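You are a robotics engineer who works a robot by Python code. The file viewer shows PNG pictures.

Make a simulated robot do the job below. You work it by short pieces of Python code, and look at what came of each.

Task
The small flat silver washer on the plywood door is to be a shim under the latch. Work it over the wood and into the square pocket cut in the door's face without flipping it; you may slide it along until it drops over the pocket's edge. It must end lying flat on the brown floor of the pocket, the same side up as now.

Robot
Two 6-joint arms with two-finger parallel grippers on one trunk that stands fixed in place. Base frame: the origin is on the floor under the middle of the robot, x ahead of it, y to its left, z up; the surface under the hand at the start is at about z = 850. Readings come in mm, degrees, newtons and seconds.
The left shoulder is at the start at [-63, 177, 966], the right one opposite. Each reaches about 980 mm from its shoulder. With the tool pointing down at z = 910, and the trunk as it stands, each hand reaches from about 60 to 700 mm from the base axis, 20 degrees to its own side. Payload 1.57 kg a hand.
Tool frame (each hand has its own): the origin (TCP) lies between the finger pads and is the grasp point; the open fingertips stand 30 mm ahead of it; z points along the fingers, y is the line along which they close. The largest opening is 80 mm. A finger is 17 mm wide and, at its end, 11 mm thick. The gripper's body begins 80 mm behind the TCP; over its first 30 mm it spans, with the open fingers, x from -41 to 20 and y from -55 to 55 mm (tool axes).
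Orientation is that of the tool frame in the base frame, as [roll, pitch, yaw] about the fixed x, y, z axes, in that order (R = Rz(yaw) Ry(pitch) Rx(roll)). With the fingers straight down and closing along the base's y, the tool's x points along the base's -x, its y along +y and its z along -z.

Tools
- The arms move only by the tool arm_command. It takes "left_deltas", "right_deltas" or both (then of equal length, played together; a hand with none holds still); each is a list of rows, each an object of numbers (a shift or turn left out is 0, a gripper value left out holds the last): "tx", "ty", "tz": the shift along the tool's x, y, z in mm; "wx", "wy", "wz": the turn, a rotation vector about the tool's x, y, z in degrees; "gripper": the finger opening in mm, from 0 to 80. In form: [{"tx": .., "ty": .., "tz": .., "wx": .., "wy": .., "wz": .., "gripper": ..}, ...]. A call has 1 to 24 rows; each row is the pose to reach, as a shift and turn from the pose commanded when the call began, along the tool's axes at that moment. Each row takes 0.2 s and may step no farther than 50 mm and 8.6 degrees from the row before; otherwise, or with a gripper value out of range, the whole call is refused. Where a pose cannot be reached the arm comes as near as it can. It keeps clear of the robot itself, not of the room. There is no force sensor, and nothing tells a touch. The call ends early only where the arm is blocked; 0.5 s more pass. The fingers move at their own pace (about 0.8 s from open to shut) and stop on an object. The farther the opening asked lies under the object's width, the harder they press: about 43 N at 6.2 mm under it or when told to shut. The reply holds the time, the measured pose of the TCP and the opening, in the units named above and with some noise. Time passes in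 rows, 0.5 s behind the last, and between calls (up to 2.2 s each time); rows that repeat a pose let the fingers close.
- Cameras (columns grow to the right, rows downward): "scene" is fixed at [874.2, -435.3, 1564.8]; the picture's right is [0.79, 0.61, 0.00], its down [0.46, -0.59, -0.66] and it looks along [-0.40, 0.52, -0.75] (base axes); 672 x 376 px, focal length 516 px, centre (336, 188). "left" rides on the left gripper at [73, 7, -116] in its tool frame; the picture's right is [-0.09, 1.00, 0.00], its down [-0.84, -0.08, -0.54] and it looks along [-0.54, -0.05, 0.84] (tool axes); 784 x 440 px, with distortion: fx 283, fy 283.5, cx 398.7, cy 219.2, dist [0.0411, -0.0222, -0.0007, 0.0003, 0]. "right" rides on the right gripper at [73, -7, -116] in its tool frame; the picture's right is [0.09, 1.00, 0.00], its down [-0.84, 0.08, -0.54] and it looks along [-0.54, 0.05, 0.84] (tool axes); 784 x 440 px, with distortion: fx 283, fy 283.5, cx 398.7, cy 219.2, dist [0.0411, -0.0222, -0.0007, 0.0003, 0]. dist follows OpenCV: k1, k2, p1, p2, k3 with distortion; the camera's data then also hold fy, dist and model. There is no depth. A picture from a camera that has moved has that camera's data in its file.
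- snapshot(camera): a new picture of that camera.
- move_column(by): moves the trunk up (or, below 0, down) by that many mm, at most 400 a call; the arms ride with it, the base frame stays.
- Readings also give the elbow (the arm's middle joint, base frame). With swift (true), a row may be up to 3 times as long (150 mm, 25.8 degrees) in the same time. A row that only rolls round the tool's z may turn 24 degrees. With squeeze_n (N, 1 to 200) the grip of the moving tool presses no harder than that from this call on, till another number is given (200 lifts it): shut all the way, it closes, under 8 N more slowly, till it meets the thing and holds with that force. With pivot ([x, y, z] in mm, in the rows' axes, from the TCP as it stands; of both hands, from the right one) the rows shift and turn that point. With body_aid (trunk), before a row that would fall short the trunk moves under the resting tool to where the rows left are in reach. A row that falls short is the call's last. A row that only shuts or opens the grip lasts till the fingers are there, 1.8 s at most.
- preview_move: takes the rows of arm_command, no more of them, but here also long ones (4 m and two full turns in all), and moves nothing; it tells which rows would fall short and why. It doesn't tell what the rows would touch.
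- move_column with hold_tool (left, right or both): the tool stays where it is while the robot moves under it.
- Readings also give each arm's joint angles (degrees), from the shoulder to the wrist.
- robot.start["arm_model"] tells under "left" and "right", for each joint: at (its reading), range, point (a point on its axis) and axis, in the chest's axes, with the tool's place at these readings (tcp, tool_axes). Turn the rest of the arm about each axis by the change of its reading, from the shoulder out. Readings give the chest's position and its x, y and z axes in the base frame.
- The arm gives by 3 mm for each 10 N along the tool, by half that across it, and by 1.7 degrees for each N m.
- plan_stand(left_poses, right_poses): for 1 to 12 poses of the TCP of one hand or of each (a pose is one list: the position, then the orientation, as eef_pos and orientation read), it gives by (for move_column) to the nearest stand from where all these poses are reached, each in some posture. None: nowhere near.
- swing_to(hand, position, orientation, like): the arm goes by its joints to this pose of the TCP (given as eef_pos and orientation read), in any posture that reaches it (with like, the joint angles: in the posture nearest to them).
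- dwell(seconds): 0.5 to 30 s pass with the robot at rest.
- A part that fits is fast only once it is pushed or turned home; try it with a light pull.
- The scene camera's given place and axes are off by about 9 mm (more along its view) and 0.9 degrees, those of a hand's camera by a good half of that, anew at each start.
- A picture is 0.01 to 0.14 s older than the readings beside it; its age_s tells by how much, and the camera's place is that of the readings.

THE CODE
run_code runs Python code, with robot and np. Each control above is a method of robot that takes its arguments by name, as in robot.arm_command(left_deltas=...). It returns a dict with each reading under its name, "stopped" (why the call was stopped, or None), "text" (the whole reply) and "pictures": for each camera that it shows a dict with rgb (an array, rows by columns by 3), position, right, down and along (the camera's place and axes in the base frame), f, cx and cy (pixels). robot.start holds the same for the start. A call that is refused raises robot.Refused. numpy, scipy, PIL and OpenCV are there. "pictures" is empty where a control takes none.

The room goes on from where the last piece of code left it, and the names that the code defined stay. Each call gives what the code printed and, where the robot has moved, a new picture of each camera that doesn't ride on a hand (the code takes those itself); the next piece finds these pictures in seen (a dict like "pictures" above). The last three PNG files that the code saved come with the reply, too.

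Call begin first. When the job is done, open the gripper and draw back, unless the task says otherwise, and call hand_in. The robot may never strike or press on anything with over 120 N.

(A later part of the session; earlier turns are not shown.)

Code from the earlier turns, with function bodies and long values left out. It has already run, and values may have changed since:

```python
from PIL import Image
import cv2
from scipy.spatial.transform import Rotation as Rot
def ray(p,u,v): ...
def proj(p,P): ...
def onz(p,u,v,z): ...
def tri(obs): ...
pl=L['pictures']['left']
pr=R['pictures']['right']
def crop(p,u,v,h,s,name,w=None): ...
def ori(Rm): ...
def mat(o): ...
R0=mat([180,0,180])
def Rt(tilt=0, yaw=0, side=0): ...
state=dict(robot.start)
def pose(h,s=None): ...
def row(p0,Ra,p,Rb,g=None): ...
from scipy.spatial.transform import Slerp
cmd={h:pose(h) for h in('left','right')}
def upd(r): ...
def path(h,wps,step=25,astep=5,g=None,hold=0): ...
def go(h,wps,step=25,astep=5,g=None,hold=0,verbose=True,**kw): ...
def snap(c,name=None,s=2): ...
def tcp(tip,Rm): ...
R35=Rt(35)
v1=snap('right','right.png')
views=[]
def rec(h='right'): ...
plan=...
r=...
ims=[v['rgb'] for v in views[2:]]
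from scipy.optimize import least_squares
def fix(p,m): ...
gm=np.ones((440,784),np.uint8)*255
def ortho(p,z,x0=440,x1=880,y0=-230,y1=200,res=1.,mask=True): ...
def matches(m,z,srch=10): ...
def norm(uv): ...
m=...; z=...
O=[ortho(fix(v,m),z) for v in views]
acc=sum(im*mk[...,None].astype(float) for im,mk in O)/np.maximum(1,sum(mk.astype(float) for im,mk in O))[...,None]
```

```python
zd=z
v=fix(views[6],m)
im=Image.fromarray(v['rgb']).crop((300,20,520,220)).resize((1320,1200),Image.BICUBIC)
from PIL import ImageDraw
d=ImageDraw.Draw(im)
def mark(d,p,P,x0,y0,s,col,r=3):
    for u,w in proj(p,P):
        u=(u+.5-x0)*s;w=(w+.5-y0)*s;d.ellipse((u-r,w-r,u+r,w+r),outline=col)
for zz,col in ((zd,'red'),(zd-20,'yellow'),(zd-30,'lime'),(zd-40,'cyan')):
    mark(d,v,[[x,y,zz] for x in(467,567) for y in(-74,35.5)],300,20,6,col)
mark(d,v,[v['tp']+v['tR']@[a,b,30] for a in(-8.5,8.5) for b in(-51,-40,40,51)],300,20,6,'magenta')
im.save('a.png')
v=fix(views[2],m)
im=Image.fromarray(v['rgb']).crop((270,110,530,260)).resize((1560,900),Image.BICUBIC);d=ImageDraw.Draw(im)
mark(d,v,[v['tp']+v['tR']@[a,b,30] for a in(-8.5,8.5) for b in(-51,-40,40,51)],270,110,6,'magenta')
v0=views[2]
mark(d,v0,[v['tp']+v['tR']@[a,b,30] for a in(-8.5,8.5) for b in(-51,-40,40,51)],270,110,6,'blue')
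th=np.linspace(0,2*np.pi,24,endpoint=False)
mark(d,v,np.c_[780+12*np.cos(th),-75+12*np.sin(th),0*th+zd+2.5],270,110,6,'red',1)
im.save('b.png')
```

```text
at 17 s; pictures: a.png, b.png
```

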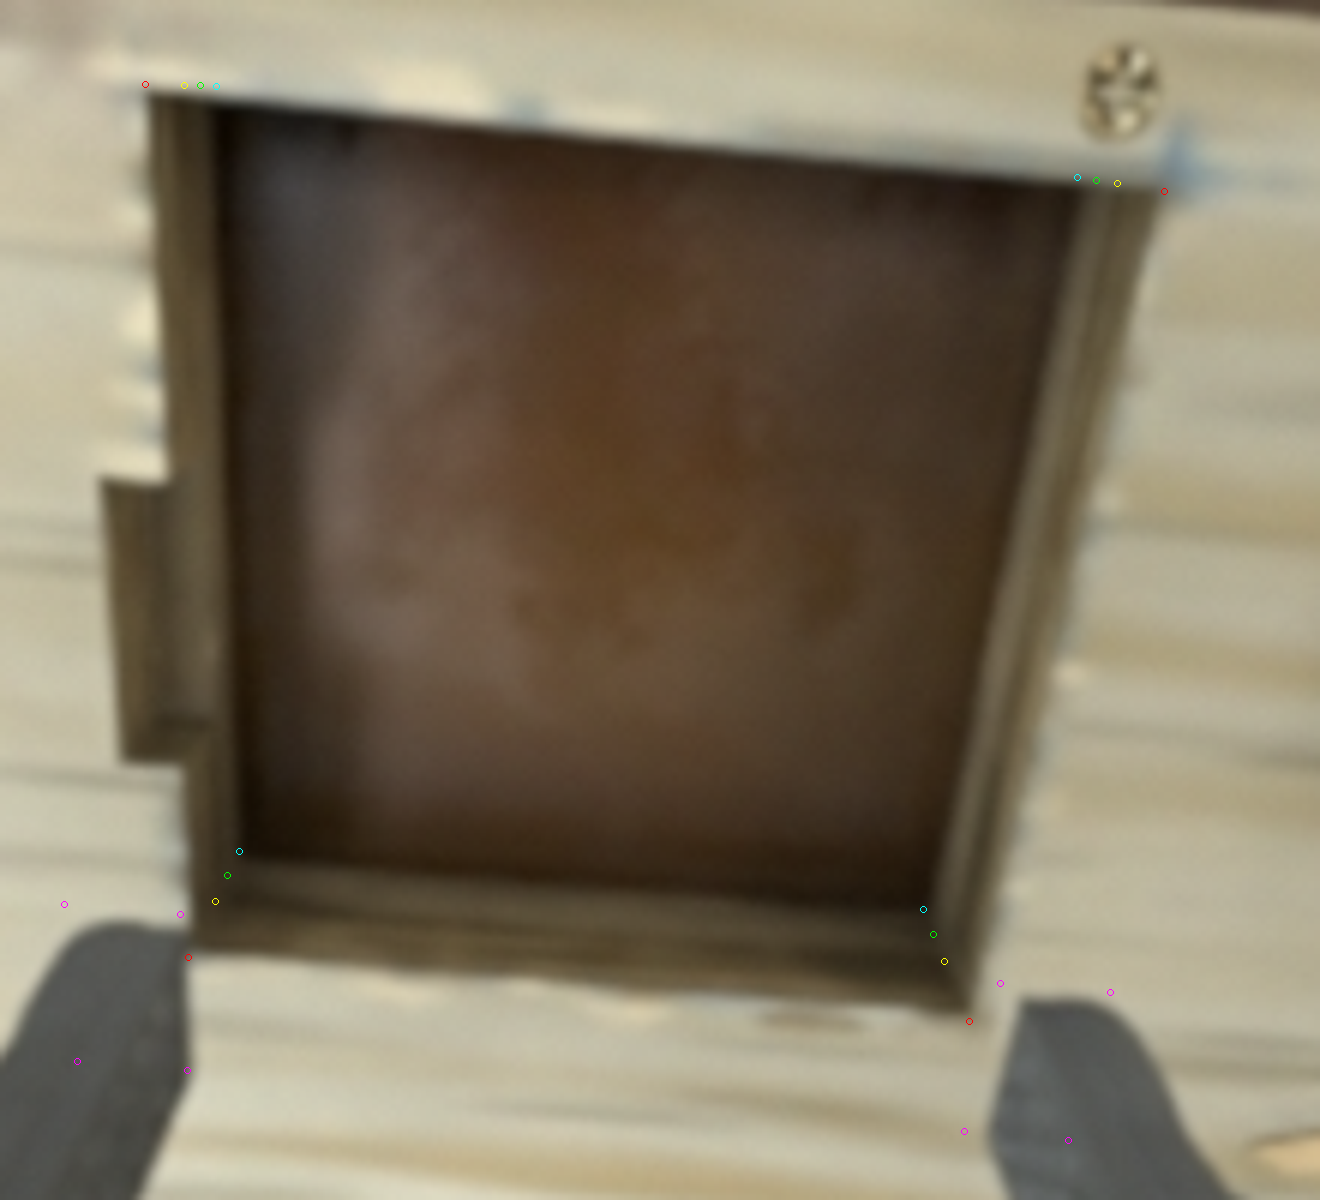

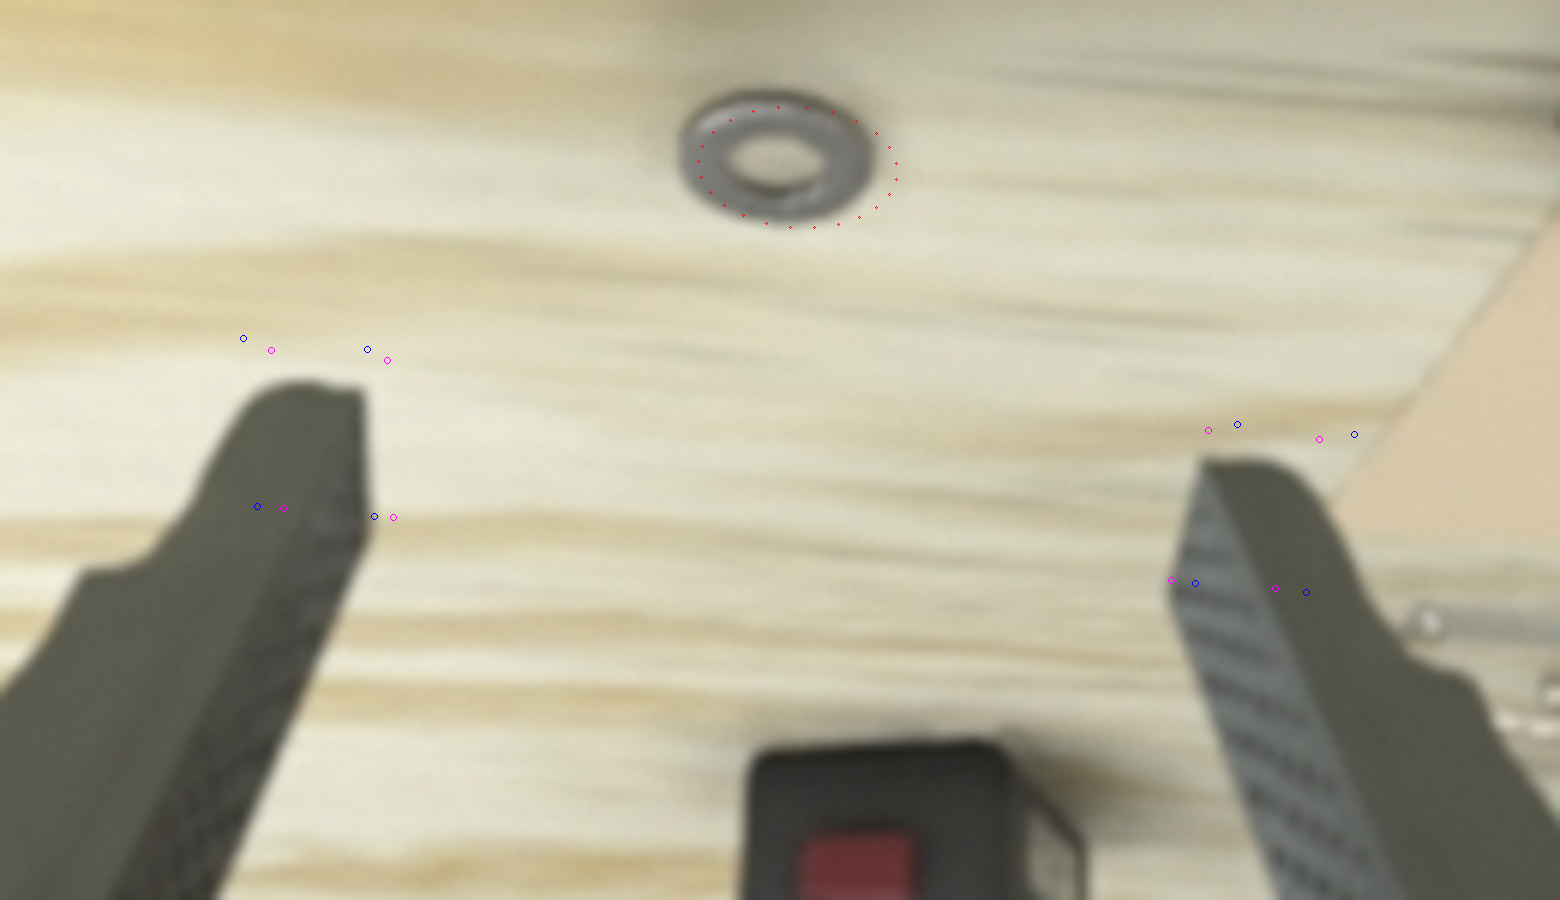

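```python
for v in views:
    C=np.stack([v['right'],v['down'],v['along']],1)
    print(v['tR'].T@(v['position']-v['tp']), Rot.from_matrix(v['tR'].T@C).as_rotvec(degrees=True), v['age_s'])
for i in range(3):
    r=robot.dwell(seconds=0.5);upd(r);v=rec()
    C=np.stack([v['right'],v['down'],v['along']],1)
    print(r['time'],pose('right')[0],r['right_orientation'],v['tR'].T@(v['position']-v['tp']), Rot.from_matrix(v['tR'].T@C).as_rotvec(degrees=True))
print(cmd['right'][0],ori(cmd['right'][1]))
print(robot.snapshot(camera='right').keys())
```

```text
[  73.31   -5.83 -116.85] [-26.62 -24.12  82.17] 0.041
[  73.5   -7.7 -115.5] [-26.59 -24.23  82.26] 0.048
[  71.69   -8.52 -114.54] [-26.44 -24.27  82.2 ] 0.049
[  72.58   -7.19 -117.16] [-26.64 -24.27  82.31] 0.044
[  72.94   -5.74 -116.96] [-26.6  -24.3   82.18] 0.038
[  72.68   -5.7  -115.57] [-26.46 -24.27  82.3 ] 0.034
[  73.19   -6.23 -114.15] [-26.52 -24.22  82.19] 0.03
[  74.37   -6.82 -115.08] [-26.66 -24.26  82.23] 0.026
[  73.2    -8.06 -115.18] [-26.6  -24.2   82.21] 0.02
17.2 [475.5  -7.8 990.3] [-179.7, 10.1, 164.9] [  73.17   -7.99 -115.28] [-26.59 -24.2   82.24]
17.7 [475.4  -7.7 990.3] [-179.7, 10.1, 164.9] [  73.05   -8.06 -115.26] [-26.59 -24.19  82.22]
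18.2 [475.4  -7.7 990.3] [-179.7, 10.1, 164.9] [  73.08   -7.97 -115.26] [-26.59 -24.19  82.22]
[474.97  -8.65 989.54] [np.float64(180.0), np.float64(10.000000000000002), np.float64(164.99999999999997)]
dict_keys(['stopped', 'text', 'taken', 'pictures'])
at 18 s; pictures: scene
```

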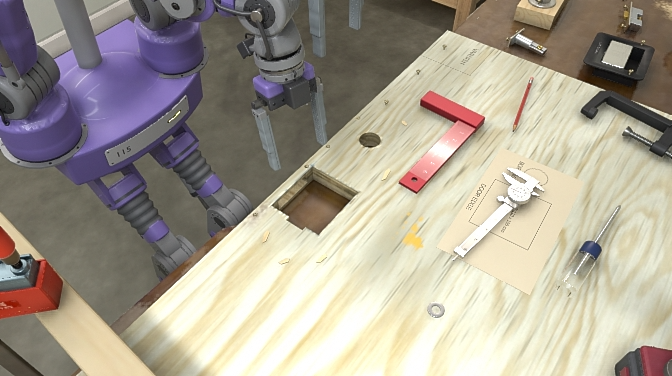

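```python
def cor(c,Rm): return np.array(c,float)-Rm@[8.5,0,30]
def corner():
    p,Rm=pose('right'); return p+Rm@[8.5,0,30]
r=go('right',[(cor([700,-60,960],R35),R35),(cor([779,-76,935],R35),R35)],step=25,astep=4,g=40)
r=go('right',[(cor([779,-76,903],R35),R35)],step=8,hold=2)
print(corner())
v=rec();w1=v
Image.fromarray(v['rgb']).crop((310,120,490,240)).resize((1440,960),Image.BICUBIC).save('a.png')
```

```text
right t 21.3 meas [769.6 -75.8 965.6] err [0.84 0.2  1.15] rot [-0.08  0.3   0.04] gap 40.1
right t 22.5 meas [768.2 -75.8 932.3] err [-0.56  0.2  -0.15] rot [-0.08  0.2   0.04] gap 40.1
[778.34 -75.83 902.81]
at 23 s; pictures: scene, a.png
```

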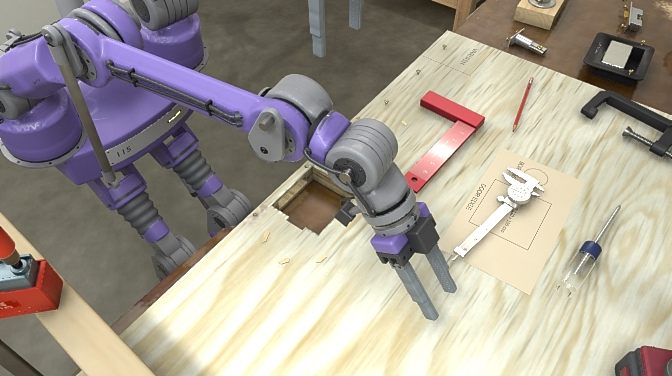

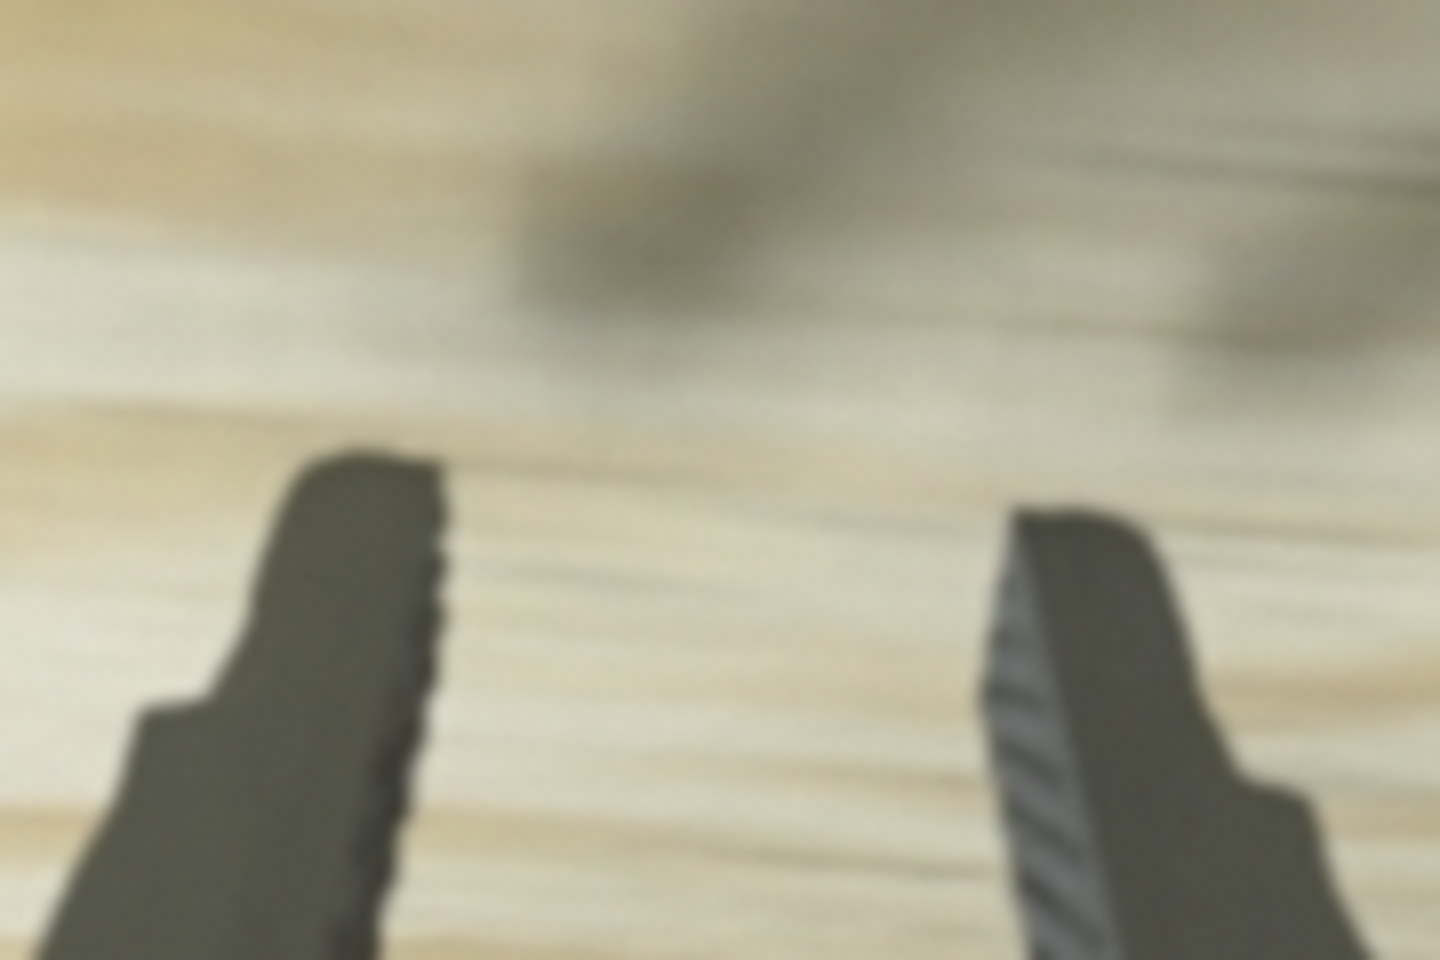

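```python
print(proj(fix(w1,m),[780,-75,889]), w1['position'], w1['age_s'])
Image.fromarray(w1['rgb']).resize((1568,880),Image.BICUBIC).save('a.png')
p=snap('left','left.png')
crop(seen['scene'],435,305,40,10,'b.png')
```

```text
[[400.5  157.81]] [641.2 -81.7 986.4] 0.04
at 23 s; pictures: a.png, left.png, b.png
```

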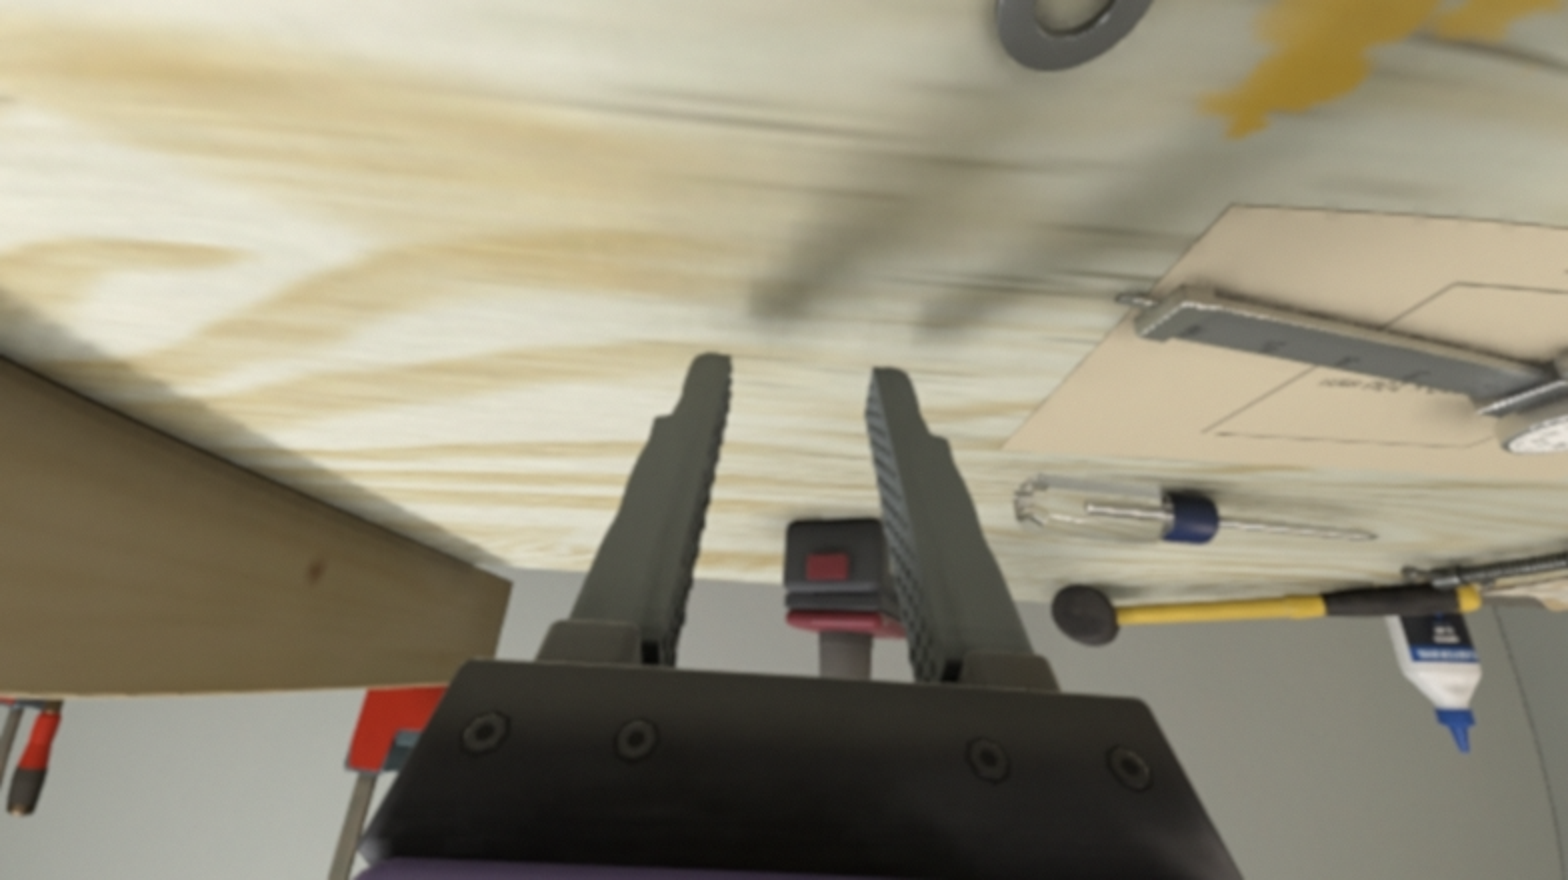

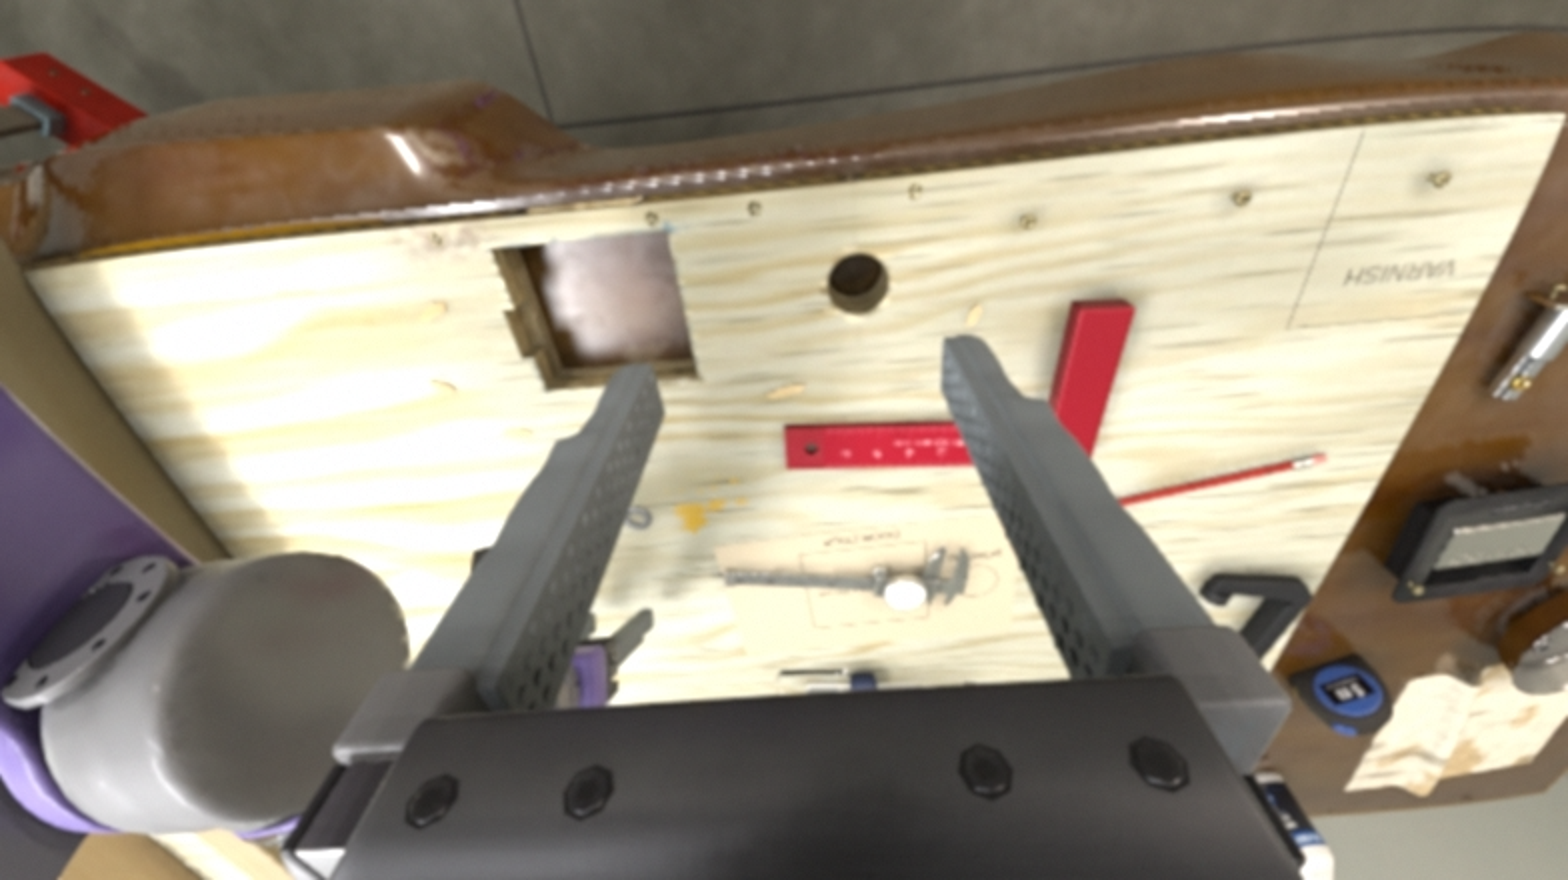

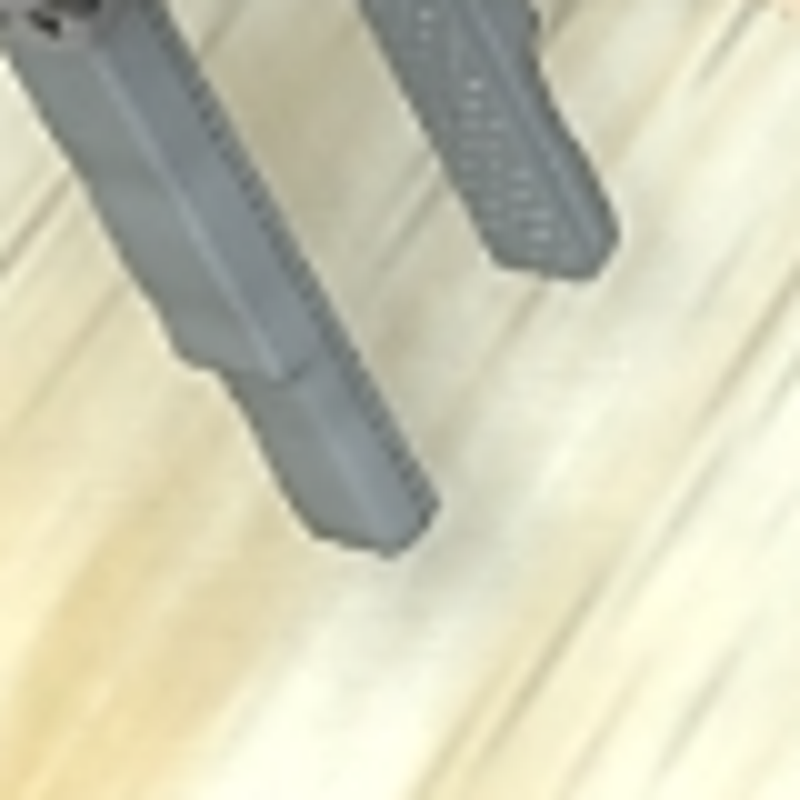

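```python
print('left cam est',onz(p,319,258.5,zd+2), 'earlier',onz(pl,311,298,zd+2))
print('right cam est',onz(fix(w1,m),537,3,zd+2))
r=go('right',[(cor([770,-76,935],R35),R35),(cor([685,-45,935],Rt(25)),Rt(25))],step=15,astep=3,hold=2)
w2=rec()
robot.dwell(seconds=3)
w3=rec()
Image.fromarray(np.vstack([w2['rgb'],w3['rgb']])).resize((1176,1320),Image.BICUBIC).save('a.png')
```

```text
left cam est [683.09 -36.53 889.45] earlier [773.35 -73.45 889.45]
right cam est [688.78 -38.56 889.45]
right t 25.2 meas [679.4 -44.4 964.7] err [-0.63  0.6  -1.08] rot [0.09 0.1  0.14] gap 40.1
at 28 s; pictures: scene, a.png
```

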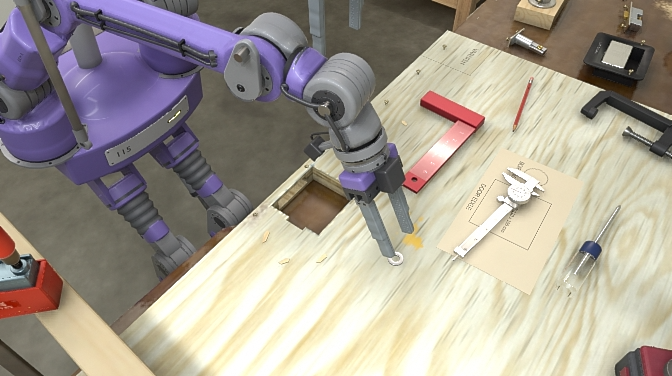

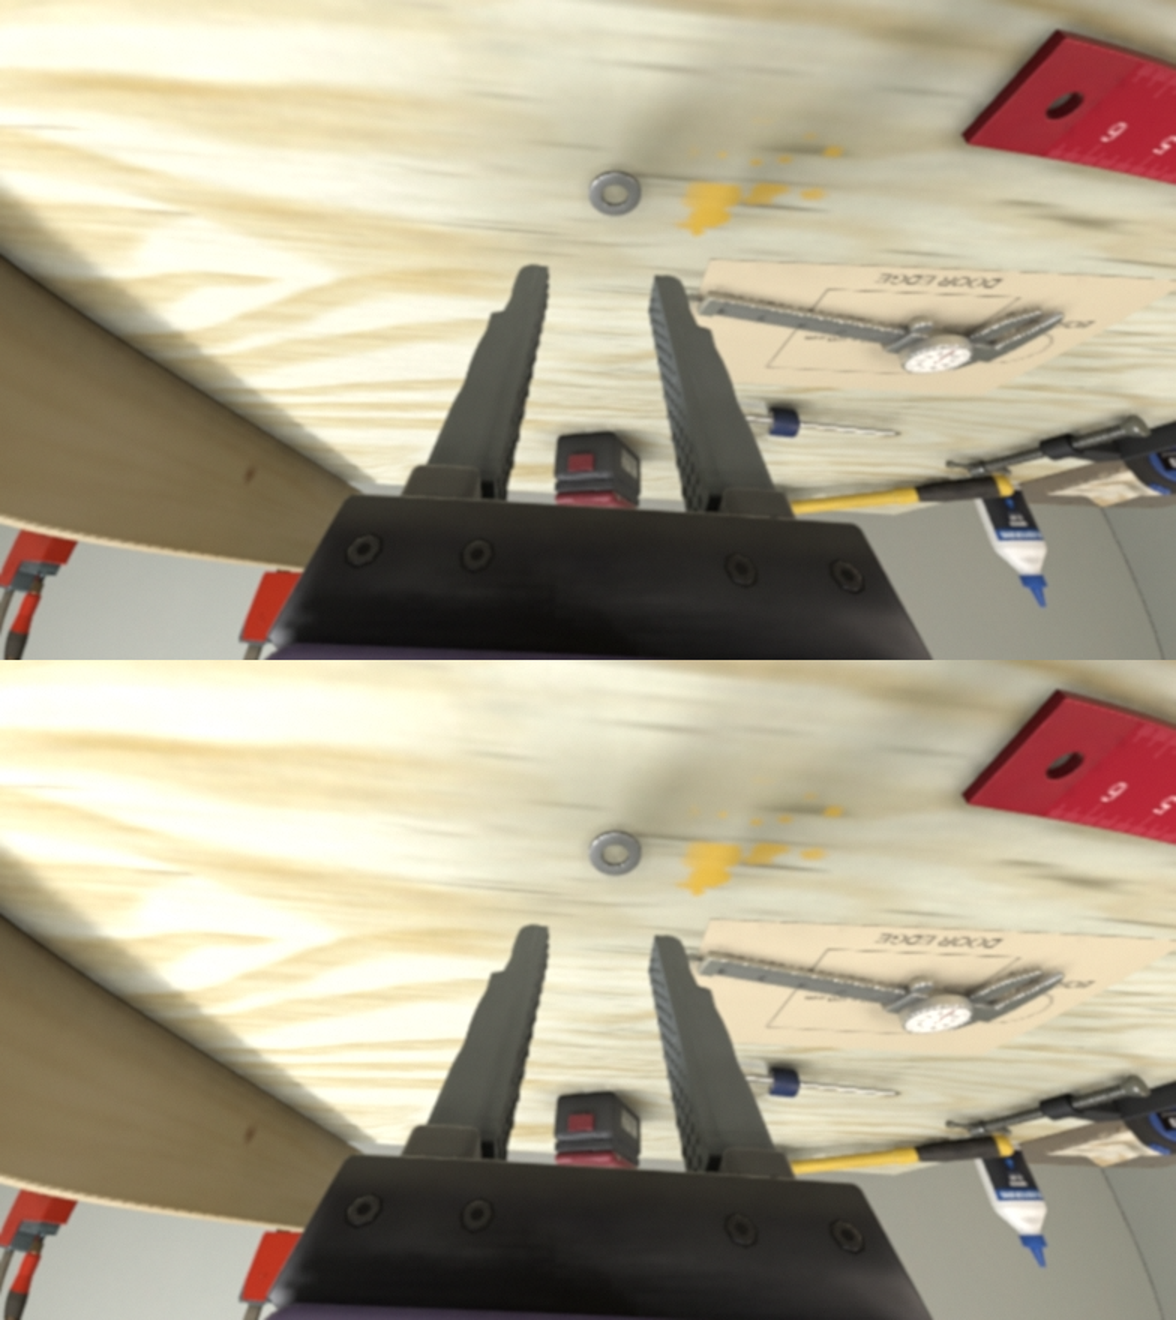

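```python
W=onz(fix(w3,m),410,128.3,zd+1.5);print(W)
a=ortho(fix(views[2],m),zd+2.5,760,800,-97,-57,0.08)[0];b=ortho(fix(w3,m),zd+2.5,W[0]-20,W[0]+20,W[1]-20,W[1]+20,0.08)[0][:500,:500];c=ortho(fix(w1,m),zd+2.5,W[0]-20,W[0]+20,W[1]-20,W[1]+20,0.08)[0][:500,:500]
Image.fromarray(np.hstack([a[:500,:500],b,c])).save('a.png')
p0,Ra=cmd['right']
for t in (0,5,10,15,20):
    for x in (686,640,610):
        Rm=Rt(t)
        print(t,x,robot.preview_move(right_deltas=[row(p0,Ra,cor([x,-39,887],Rm),Rm)])['text'][:110])
```

```text
[686.22 -38.47 888.95]
0 686 right hand would fall short: row 1 (row 1: the arm is stretched; short by 20.0 mm and 9.0 degrees; the last po
0 640 every row is in reach
0 610 every row is in reach
5 686 right hand would fall short: row 1 (row 1: the arm is stretched; short by 11.0 mm and 4.0 degrees; the last po
5 640 every row is in reach
5 610 every row is in reach
10 686 every row is in reach
10 640 every row is in reach
10 610 every row is in reach
15 686 every row is in reach
15 640 every row is in reach
15 610 every row is in reach
20 686 every row is in reach
20 640 every row is in reach
20 610 every row is in reach
at 28 s; pictures: scene, a.png
```

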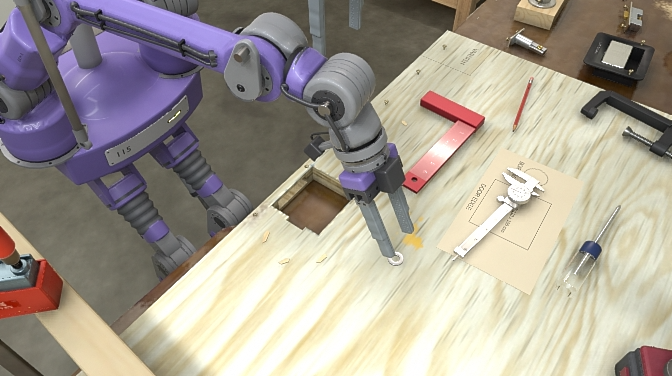

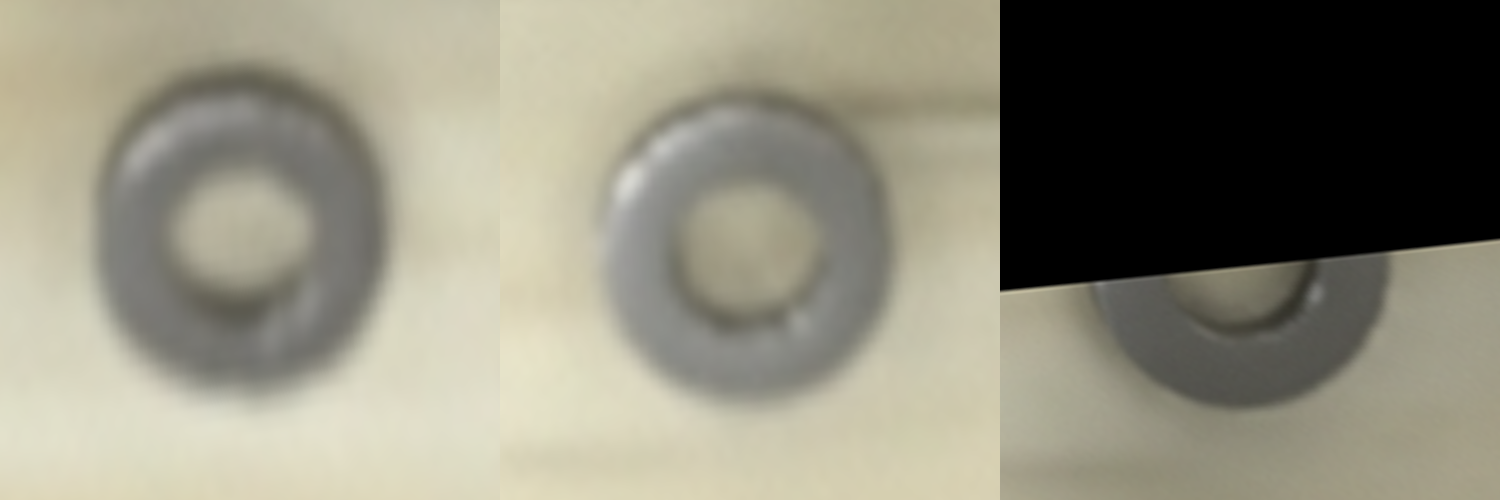

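```python
R15=Rt(15)
r=go('right',[(cor([684,-38.5,920],R15),R15)],step=10,astep=2.5,g=38)
r=go('right',[(cor([684,-38.5,898],R15),R15)],step=5,hold=2)
print(corner())
def zoom(v,name='a.png'):
    Image.fromarray(v['rgb']).crop((330,120,470,225)).resize((1120,840),Image.BICUBIC).save(name)
v=rec();zoom(v);print(proj(fix(v,m),W))
```

```text
right t 29.5 meas [683.2 -38.6 950.5] err [-1.25 -0.1  -0.68] rot [-0.19  0.1   0.05] gap 38.2
right t 31.0 meas [683.7 -38.  929.1] err [-0.75  0.5  -0.08] rot [-0.19  0.1   0.05] gap 38.2
[683.2  -38.11 897.92]
[[398.8 170.1]]
at 31 s; pictures: scene, a.png
```

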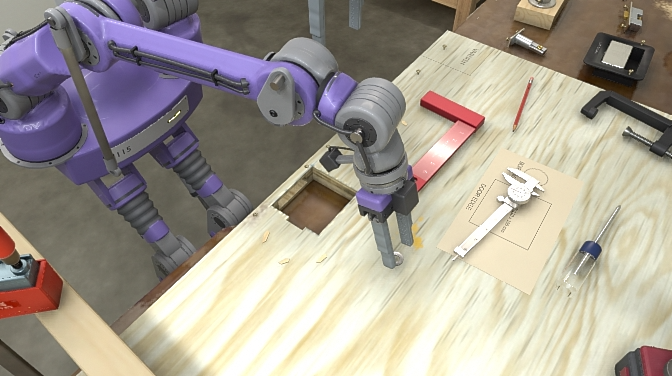

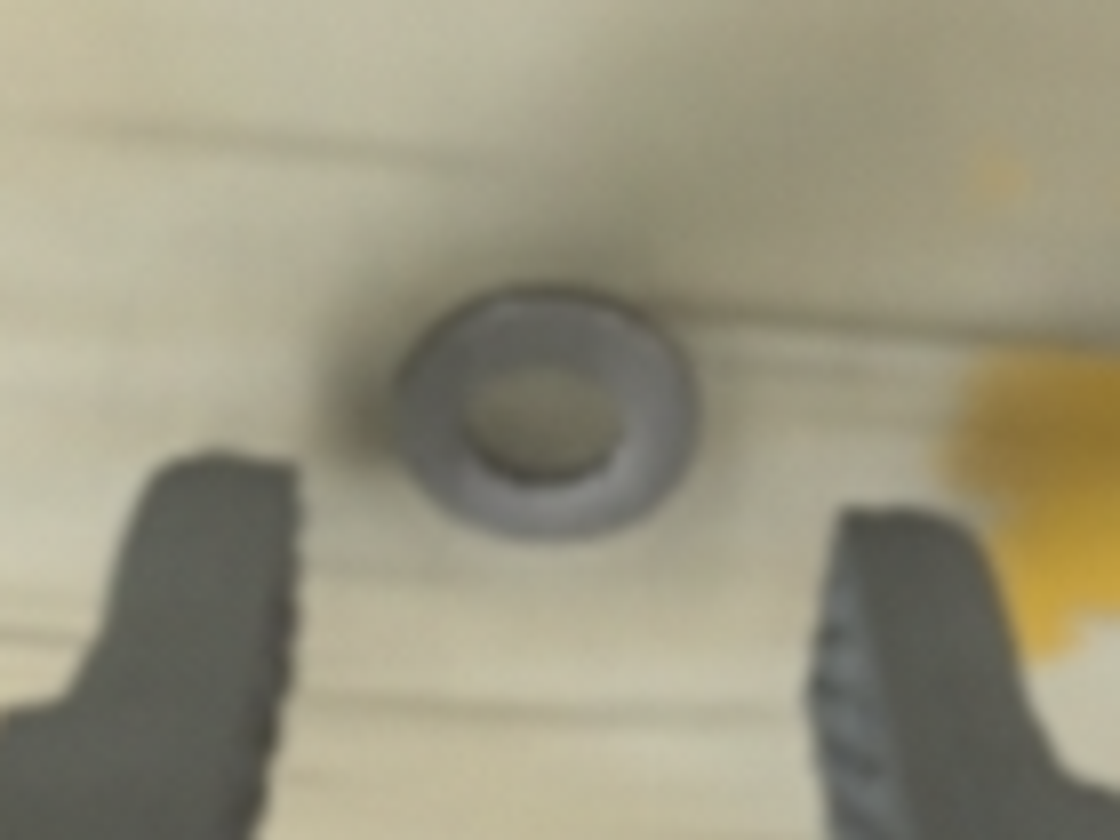

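```python
def wash(v,c=(398,178),rad=34):
    im=v['rgb'].astype(float);x0,y0=int(c[0]-rad),int(c[1]-rad)
    s=cv2.resize(im[y0:y0+2*rad,x0:x0+2*rad],None,fx=4,fy=4,interpolation=cv2.INTER_CUBIC)
    mk=((s[...,2]/(s[...,1]+1)>0.96)&(s[...,0]/(s[...,1]+1)>0.96)).astype(np.uint8)
    mk=cv2.morphologyEx(mk,cv2.MORPH_OPEN,np.ones((7,7)))
    cs,_=cv2.findContours(mk,cv2.RETR_EXTERNAL,cv2.CHAIN_APPROX_NONE);cn=max(cs,key=cv2.contourArea)
    (a,b),(w,h),an=cv2.fitEllipse(cv2.convexHull(cn))
    return np.array([x0+(a+.5)/4-.5,y0+(b+.5)/4-.5,w/4,h/4])
log=[]
e0=None
for zz in (894,892,891,890,889,888,887,886,885):
    r=go('right',[(cor([683,-39,zz],R15),R15)],step=5,hold=1,verbose=False)
    v=rec();c=corner();log.append((zz,c,v))
    print(zz,c,state['right_orientation'],v['position'],wash(v))
    if c[2]-zz>1.5 or r['stopped']: break
zoom(v)
```

```text
894 [682.6  -39.41 893.92] [-179.8, 14.9, -179.9] [ 583.3  -46.1 1018.8] [405.11 186.76   4.19   7.58]
892 [684.1  -37.61 892.02] [-179.8, 14.9, -179.9] [ 583.2  -45.4 1017.6] [401.88 187.71   4.63  11.8 ]
891 [682.6  -37.01 890.92] [-179.8, 14.9, -179.9] [ 583.6  -45.8 1015.9] [403.01 189.05   5.64  14.03]
890 [682.9  -38.11 890.12] [-179.8, 14.9, -179.9] [ 582.6  -45.1 1014.2] [396.77 191.74   6.74  21.46]
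889 [682.6  -38.61 887.62] [-179.8, 14.9, -179.9] [ 583.2  -44.9 1012.9] [400.91 193.51   5.13  16.02]
888 [681.8  -37.71 886.72] [-179.8, 14.9, -179.9] [ 583.2  -44.9 1010. ] [400.13 194.74   4.48  17.88]
887 [683.3  -39.41 886.82] [-179.8, 14.9, -179.9] [ 582.3  -46.1 1011.7] [397.84 193.33  10.17  24.95]
886 [683.3  -39.41 886.92] [-179.8, 14.9, -179.9] [ 582.4  -46.1 1011.8] [403.14 193.22   8.08  15.45]
885 [683.2  -38.81 885.32] [-179.8, 14.9, -179.9] [ 582.8  -45.4 1007.8] [391.66 197.87   3.07   9.59]
at 36 s; pictures: scene, a.png
```

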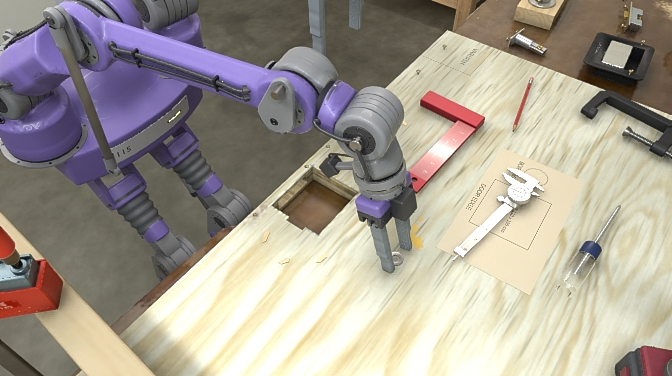

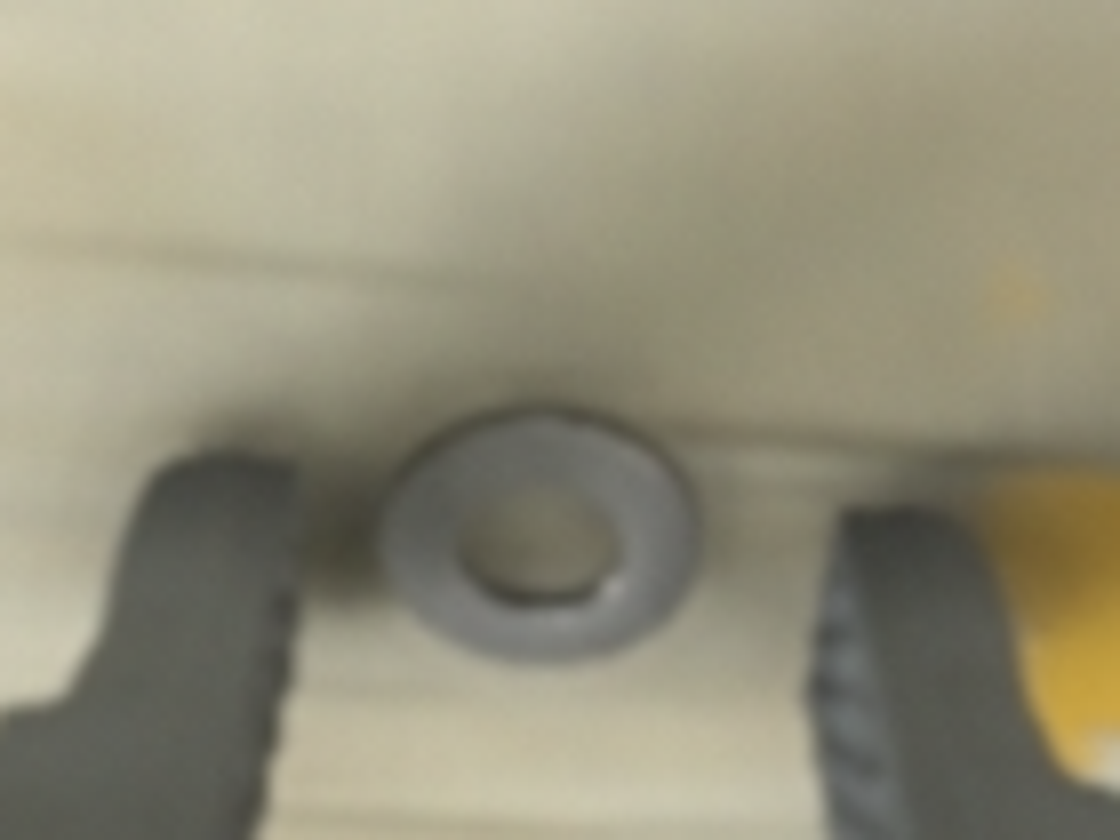

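```python
def gray(v): 
    g=v['rgb'].astype(np.float32).mean(2);return cv2.GaussianBlur(g,(0,0),0.8)
def track(v0,v1,c,h=(17,21),s=14):
    a=cv2.resize(gray(v0)[c[1]-h[0]:c[1]+h[0],c[0]-h[1]:c[0]+h[1]],None,fx=4,fy=4,interpolation=cv2.INTER_CUBIC)
    b=cv2.resize(gray(v1)[c[1]-h[0]-s:c[1]+h[0]+s,c[0]-h[1]-s:c[0]+h[1]+s],None,fx=4,fy=4,interpolation=cv2.INTER_CUBIC)
    cc=cv2.matchTemplate(b,a,cv2.TM_CCOEFF_NORMED);k,l=np.unravel_index(cc.argmax(),cc.shape)
    try:
        dk=0.5*(cc[k-1,l]-cc[k+1,l])/(cc[k-1,l]-2*cc[k,l]+cc[k+1,l]);dl=0.5*(cc[k,l-1]-cc[k,l+1])/(cc[k,l-1]-2*cc[k,l]+cc[k,l+1])
    except IndexError: dk=dl=0
    return np.array([(l+dl)/4-s,(k+dk)/4-s,cc[k,l]])
ref=log[-1][2]
for zz,c,v in log: print(zz,track(ref,v,(397,187)))
```

```text
894 [ 1.03 -9.36  0.96]
892 [ 0.35 -8.77  0.96]
891 [-0.39 -6.36  0.97]
890 [ 0.14 -4.72  0.98]
889 [ 0.14 -3.64  0.99]
888 [-0.01 -2.63  0.99]
887 [-0.02 -1.41  0.99]
886 [ 0.08 -1.5   0.99]
885 [-0.    0.01  1.  ]
at 36 s; pictures: none, as the robot has not moved
```

```python
for zz in (884,883,882,881):
    r=go('right',[(cor([683,-39,zz],R15),R15)],step=5,hold=1,verbose=False)
    v=rec();c=corner();log.append((zz,c,v))
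    t=track(ref,v,(397,187))
    print(zz,c,state['right_orientation'],state['right_joint angles'],t)
    if c[2]-zz>2.5 or r['stopped'] or t[1]<(885-zz)*1.1-2.2: break
zoom(v)
```

```text
884 [683.15 -38.75 885.32] [-179.9, 15.0, -180.0] [-12.0, 48.0, 0.0, 82.5, -5.4, 66.4, 13.1] [-0.06  0.04  0.99]
883 [683.21 -38.75 885.32] [-179.9, 15.1, -180.0] [-11.9, 47.9, 0.0, 82.6, -5.3, 66.3, 13.1] [-0.13  0.08  0.99]
882 [683.11 -38.75 885.32] [-179.9, 15.1, -180.0] [-11.9, 47.9, 0.0, 82.7, -5.4, 66.3, 13.1] [-0.12  0.05  0.99]
at 37 s; pictures: scene, a.png
```

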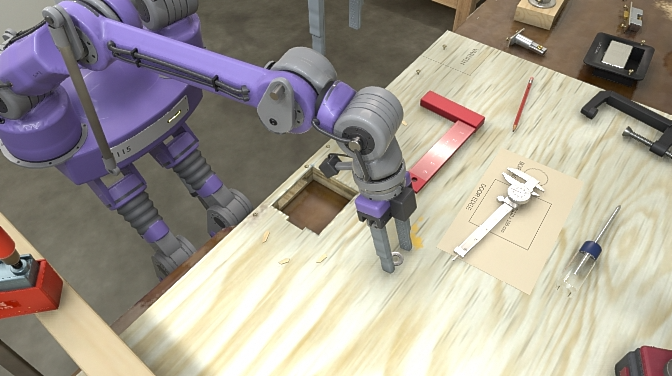

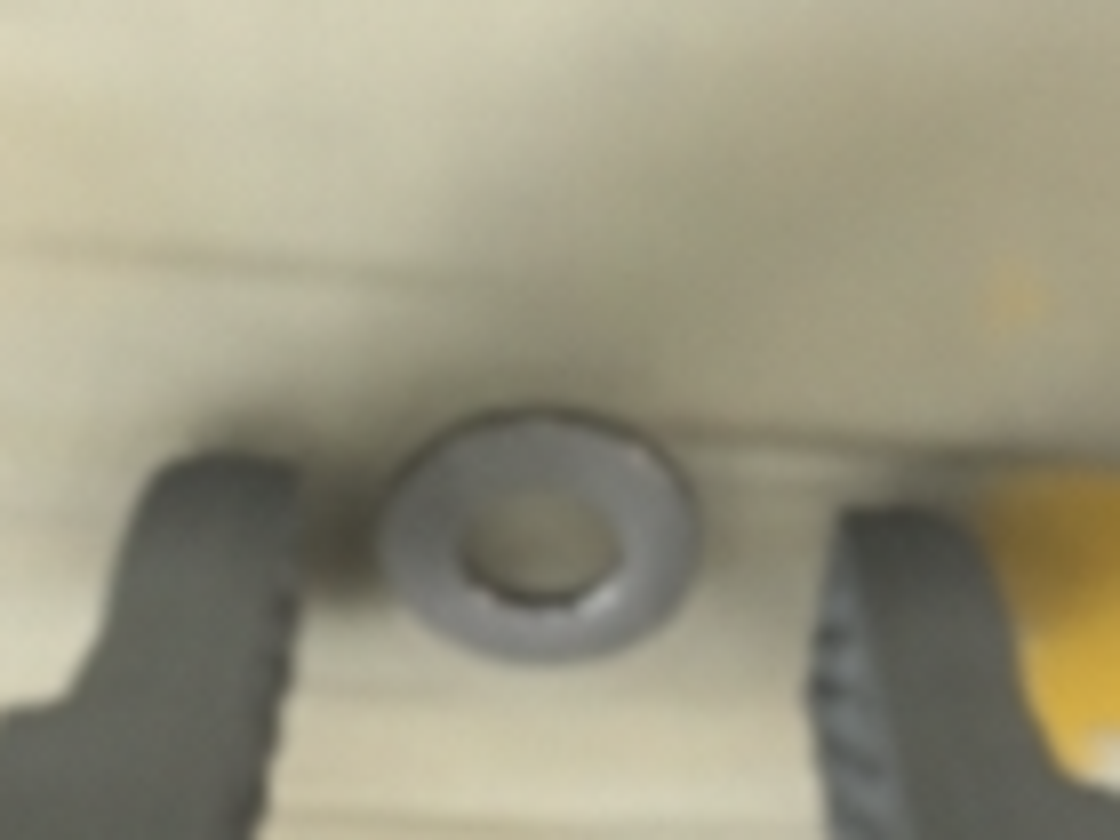

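```python
ZD=885.3
r=go('right',[(cor([683,-39,888],R15),R15),(cor([686,-40.7,888],R15),R15),(cor([686,-40.7,884.5],R15),R15)],step=3,hold=2)
print(corner());v=rec();zoom(v)
```

```text
right t 39.0 meas [686.9 -40.3 916. ] err [0.45 0.4  0.32] rot [-0.19  0.   -0.05] gap 37.9
[686.45 -40.4  884.82]
at 39 s; pictures: scene, a.png
```

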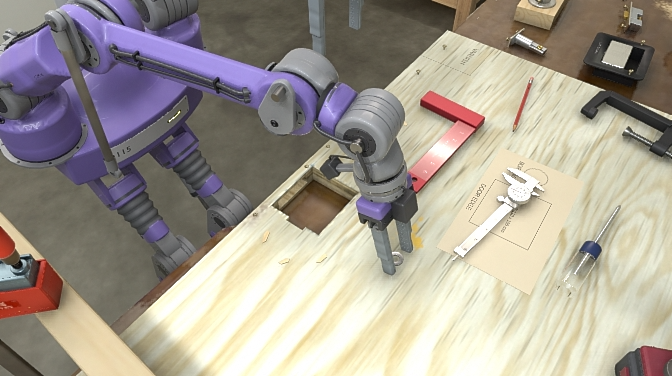

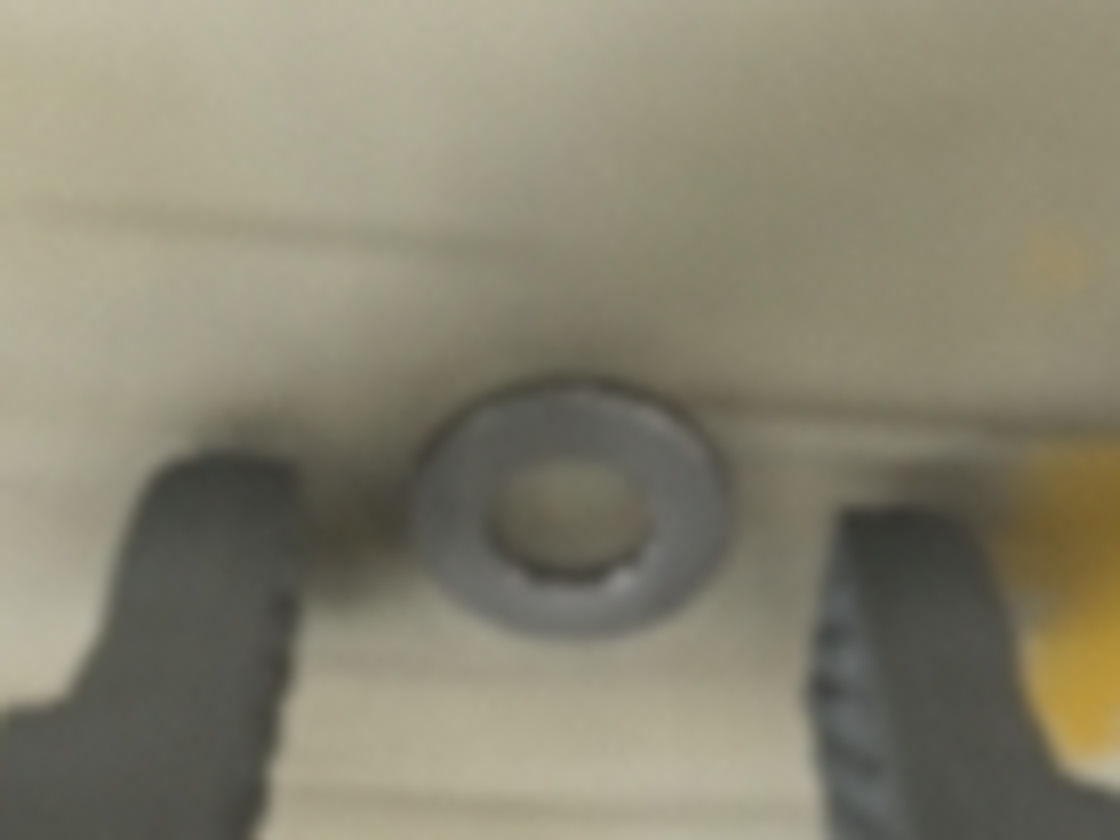

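```python
def grip(gs,**kw):
    r=robot.arm_command(right_deltas=[{'gripper':float(g)} for g in gs],**kw);upd(r)
    print('gap',r['right_finger_gap'],corner(),r['stopped']);return r
r=grip([34,31,28,28],squeeze_n=10)
va=rec()
r=grip([24,21,18,15,15,15],squeeze_n=10)
v=rec();print(r['text'])
def zoom2(vs,name='a.png',box=(350,150,450,225),s=7):
    Image.fromarray(np.hstack([np.array(Image.fromarray(v['rgb']).crop(box).resize(((box[2]-box[0])*s,(box[3]-box[1])*s),Image.BICUBIC)) for v in vs])).save(name)
zoom2([va,v]);g1=v
```

```text
gap 29.5 [686.26 -40.05 884.82] None
gap 22.5 [686.16 -40.4  884.82] None
time: 41.8
left_eef_pos: [462.7, 114.2, 1127.9]
left_orientation: [-180.0, 0.0, -180.0]
left_finger_gap: 80.1
left_joint angles: [-7.6, 12.0, 0.0, 66.6, -1.2, 80.9, 7.7]
left_elbow: [59.5, 171.3, 1284.9]
right_eef_pos: [686.5, -40.4, 916.0]
right_orientation: [-180.0, 15.2, 179.9]
right_finger_gap: 22.5
right_joint angles: [-11.7, 48.2, 0.0, 82.4, -5.3, 66.1, 12.8]
right_elbow: [218.4, -126.7, 1154.4]
right joints allow a turn about the tool's z of: [160.0, -180.0]
trunk travel left (down, up): [-250.0, 78.0]
chest position: [-93.6, 0.5, 971.3]
chest axes: [[0.9871, 0.0, -0.1598], [0.0, 1.0, -0.0001], [0.1598, 0.0001, 0.9871]]
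at 42 s; pictures: scene, a.png
```

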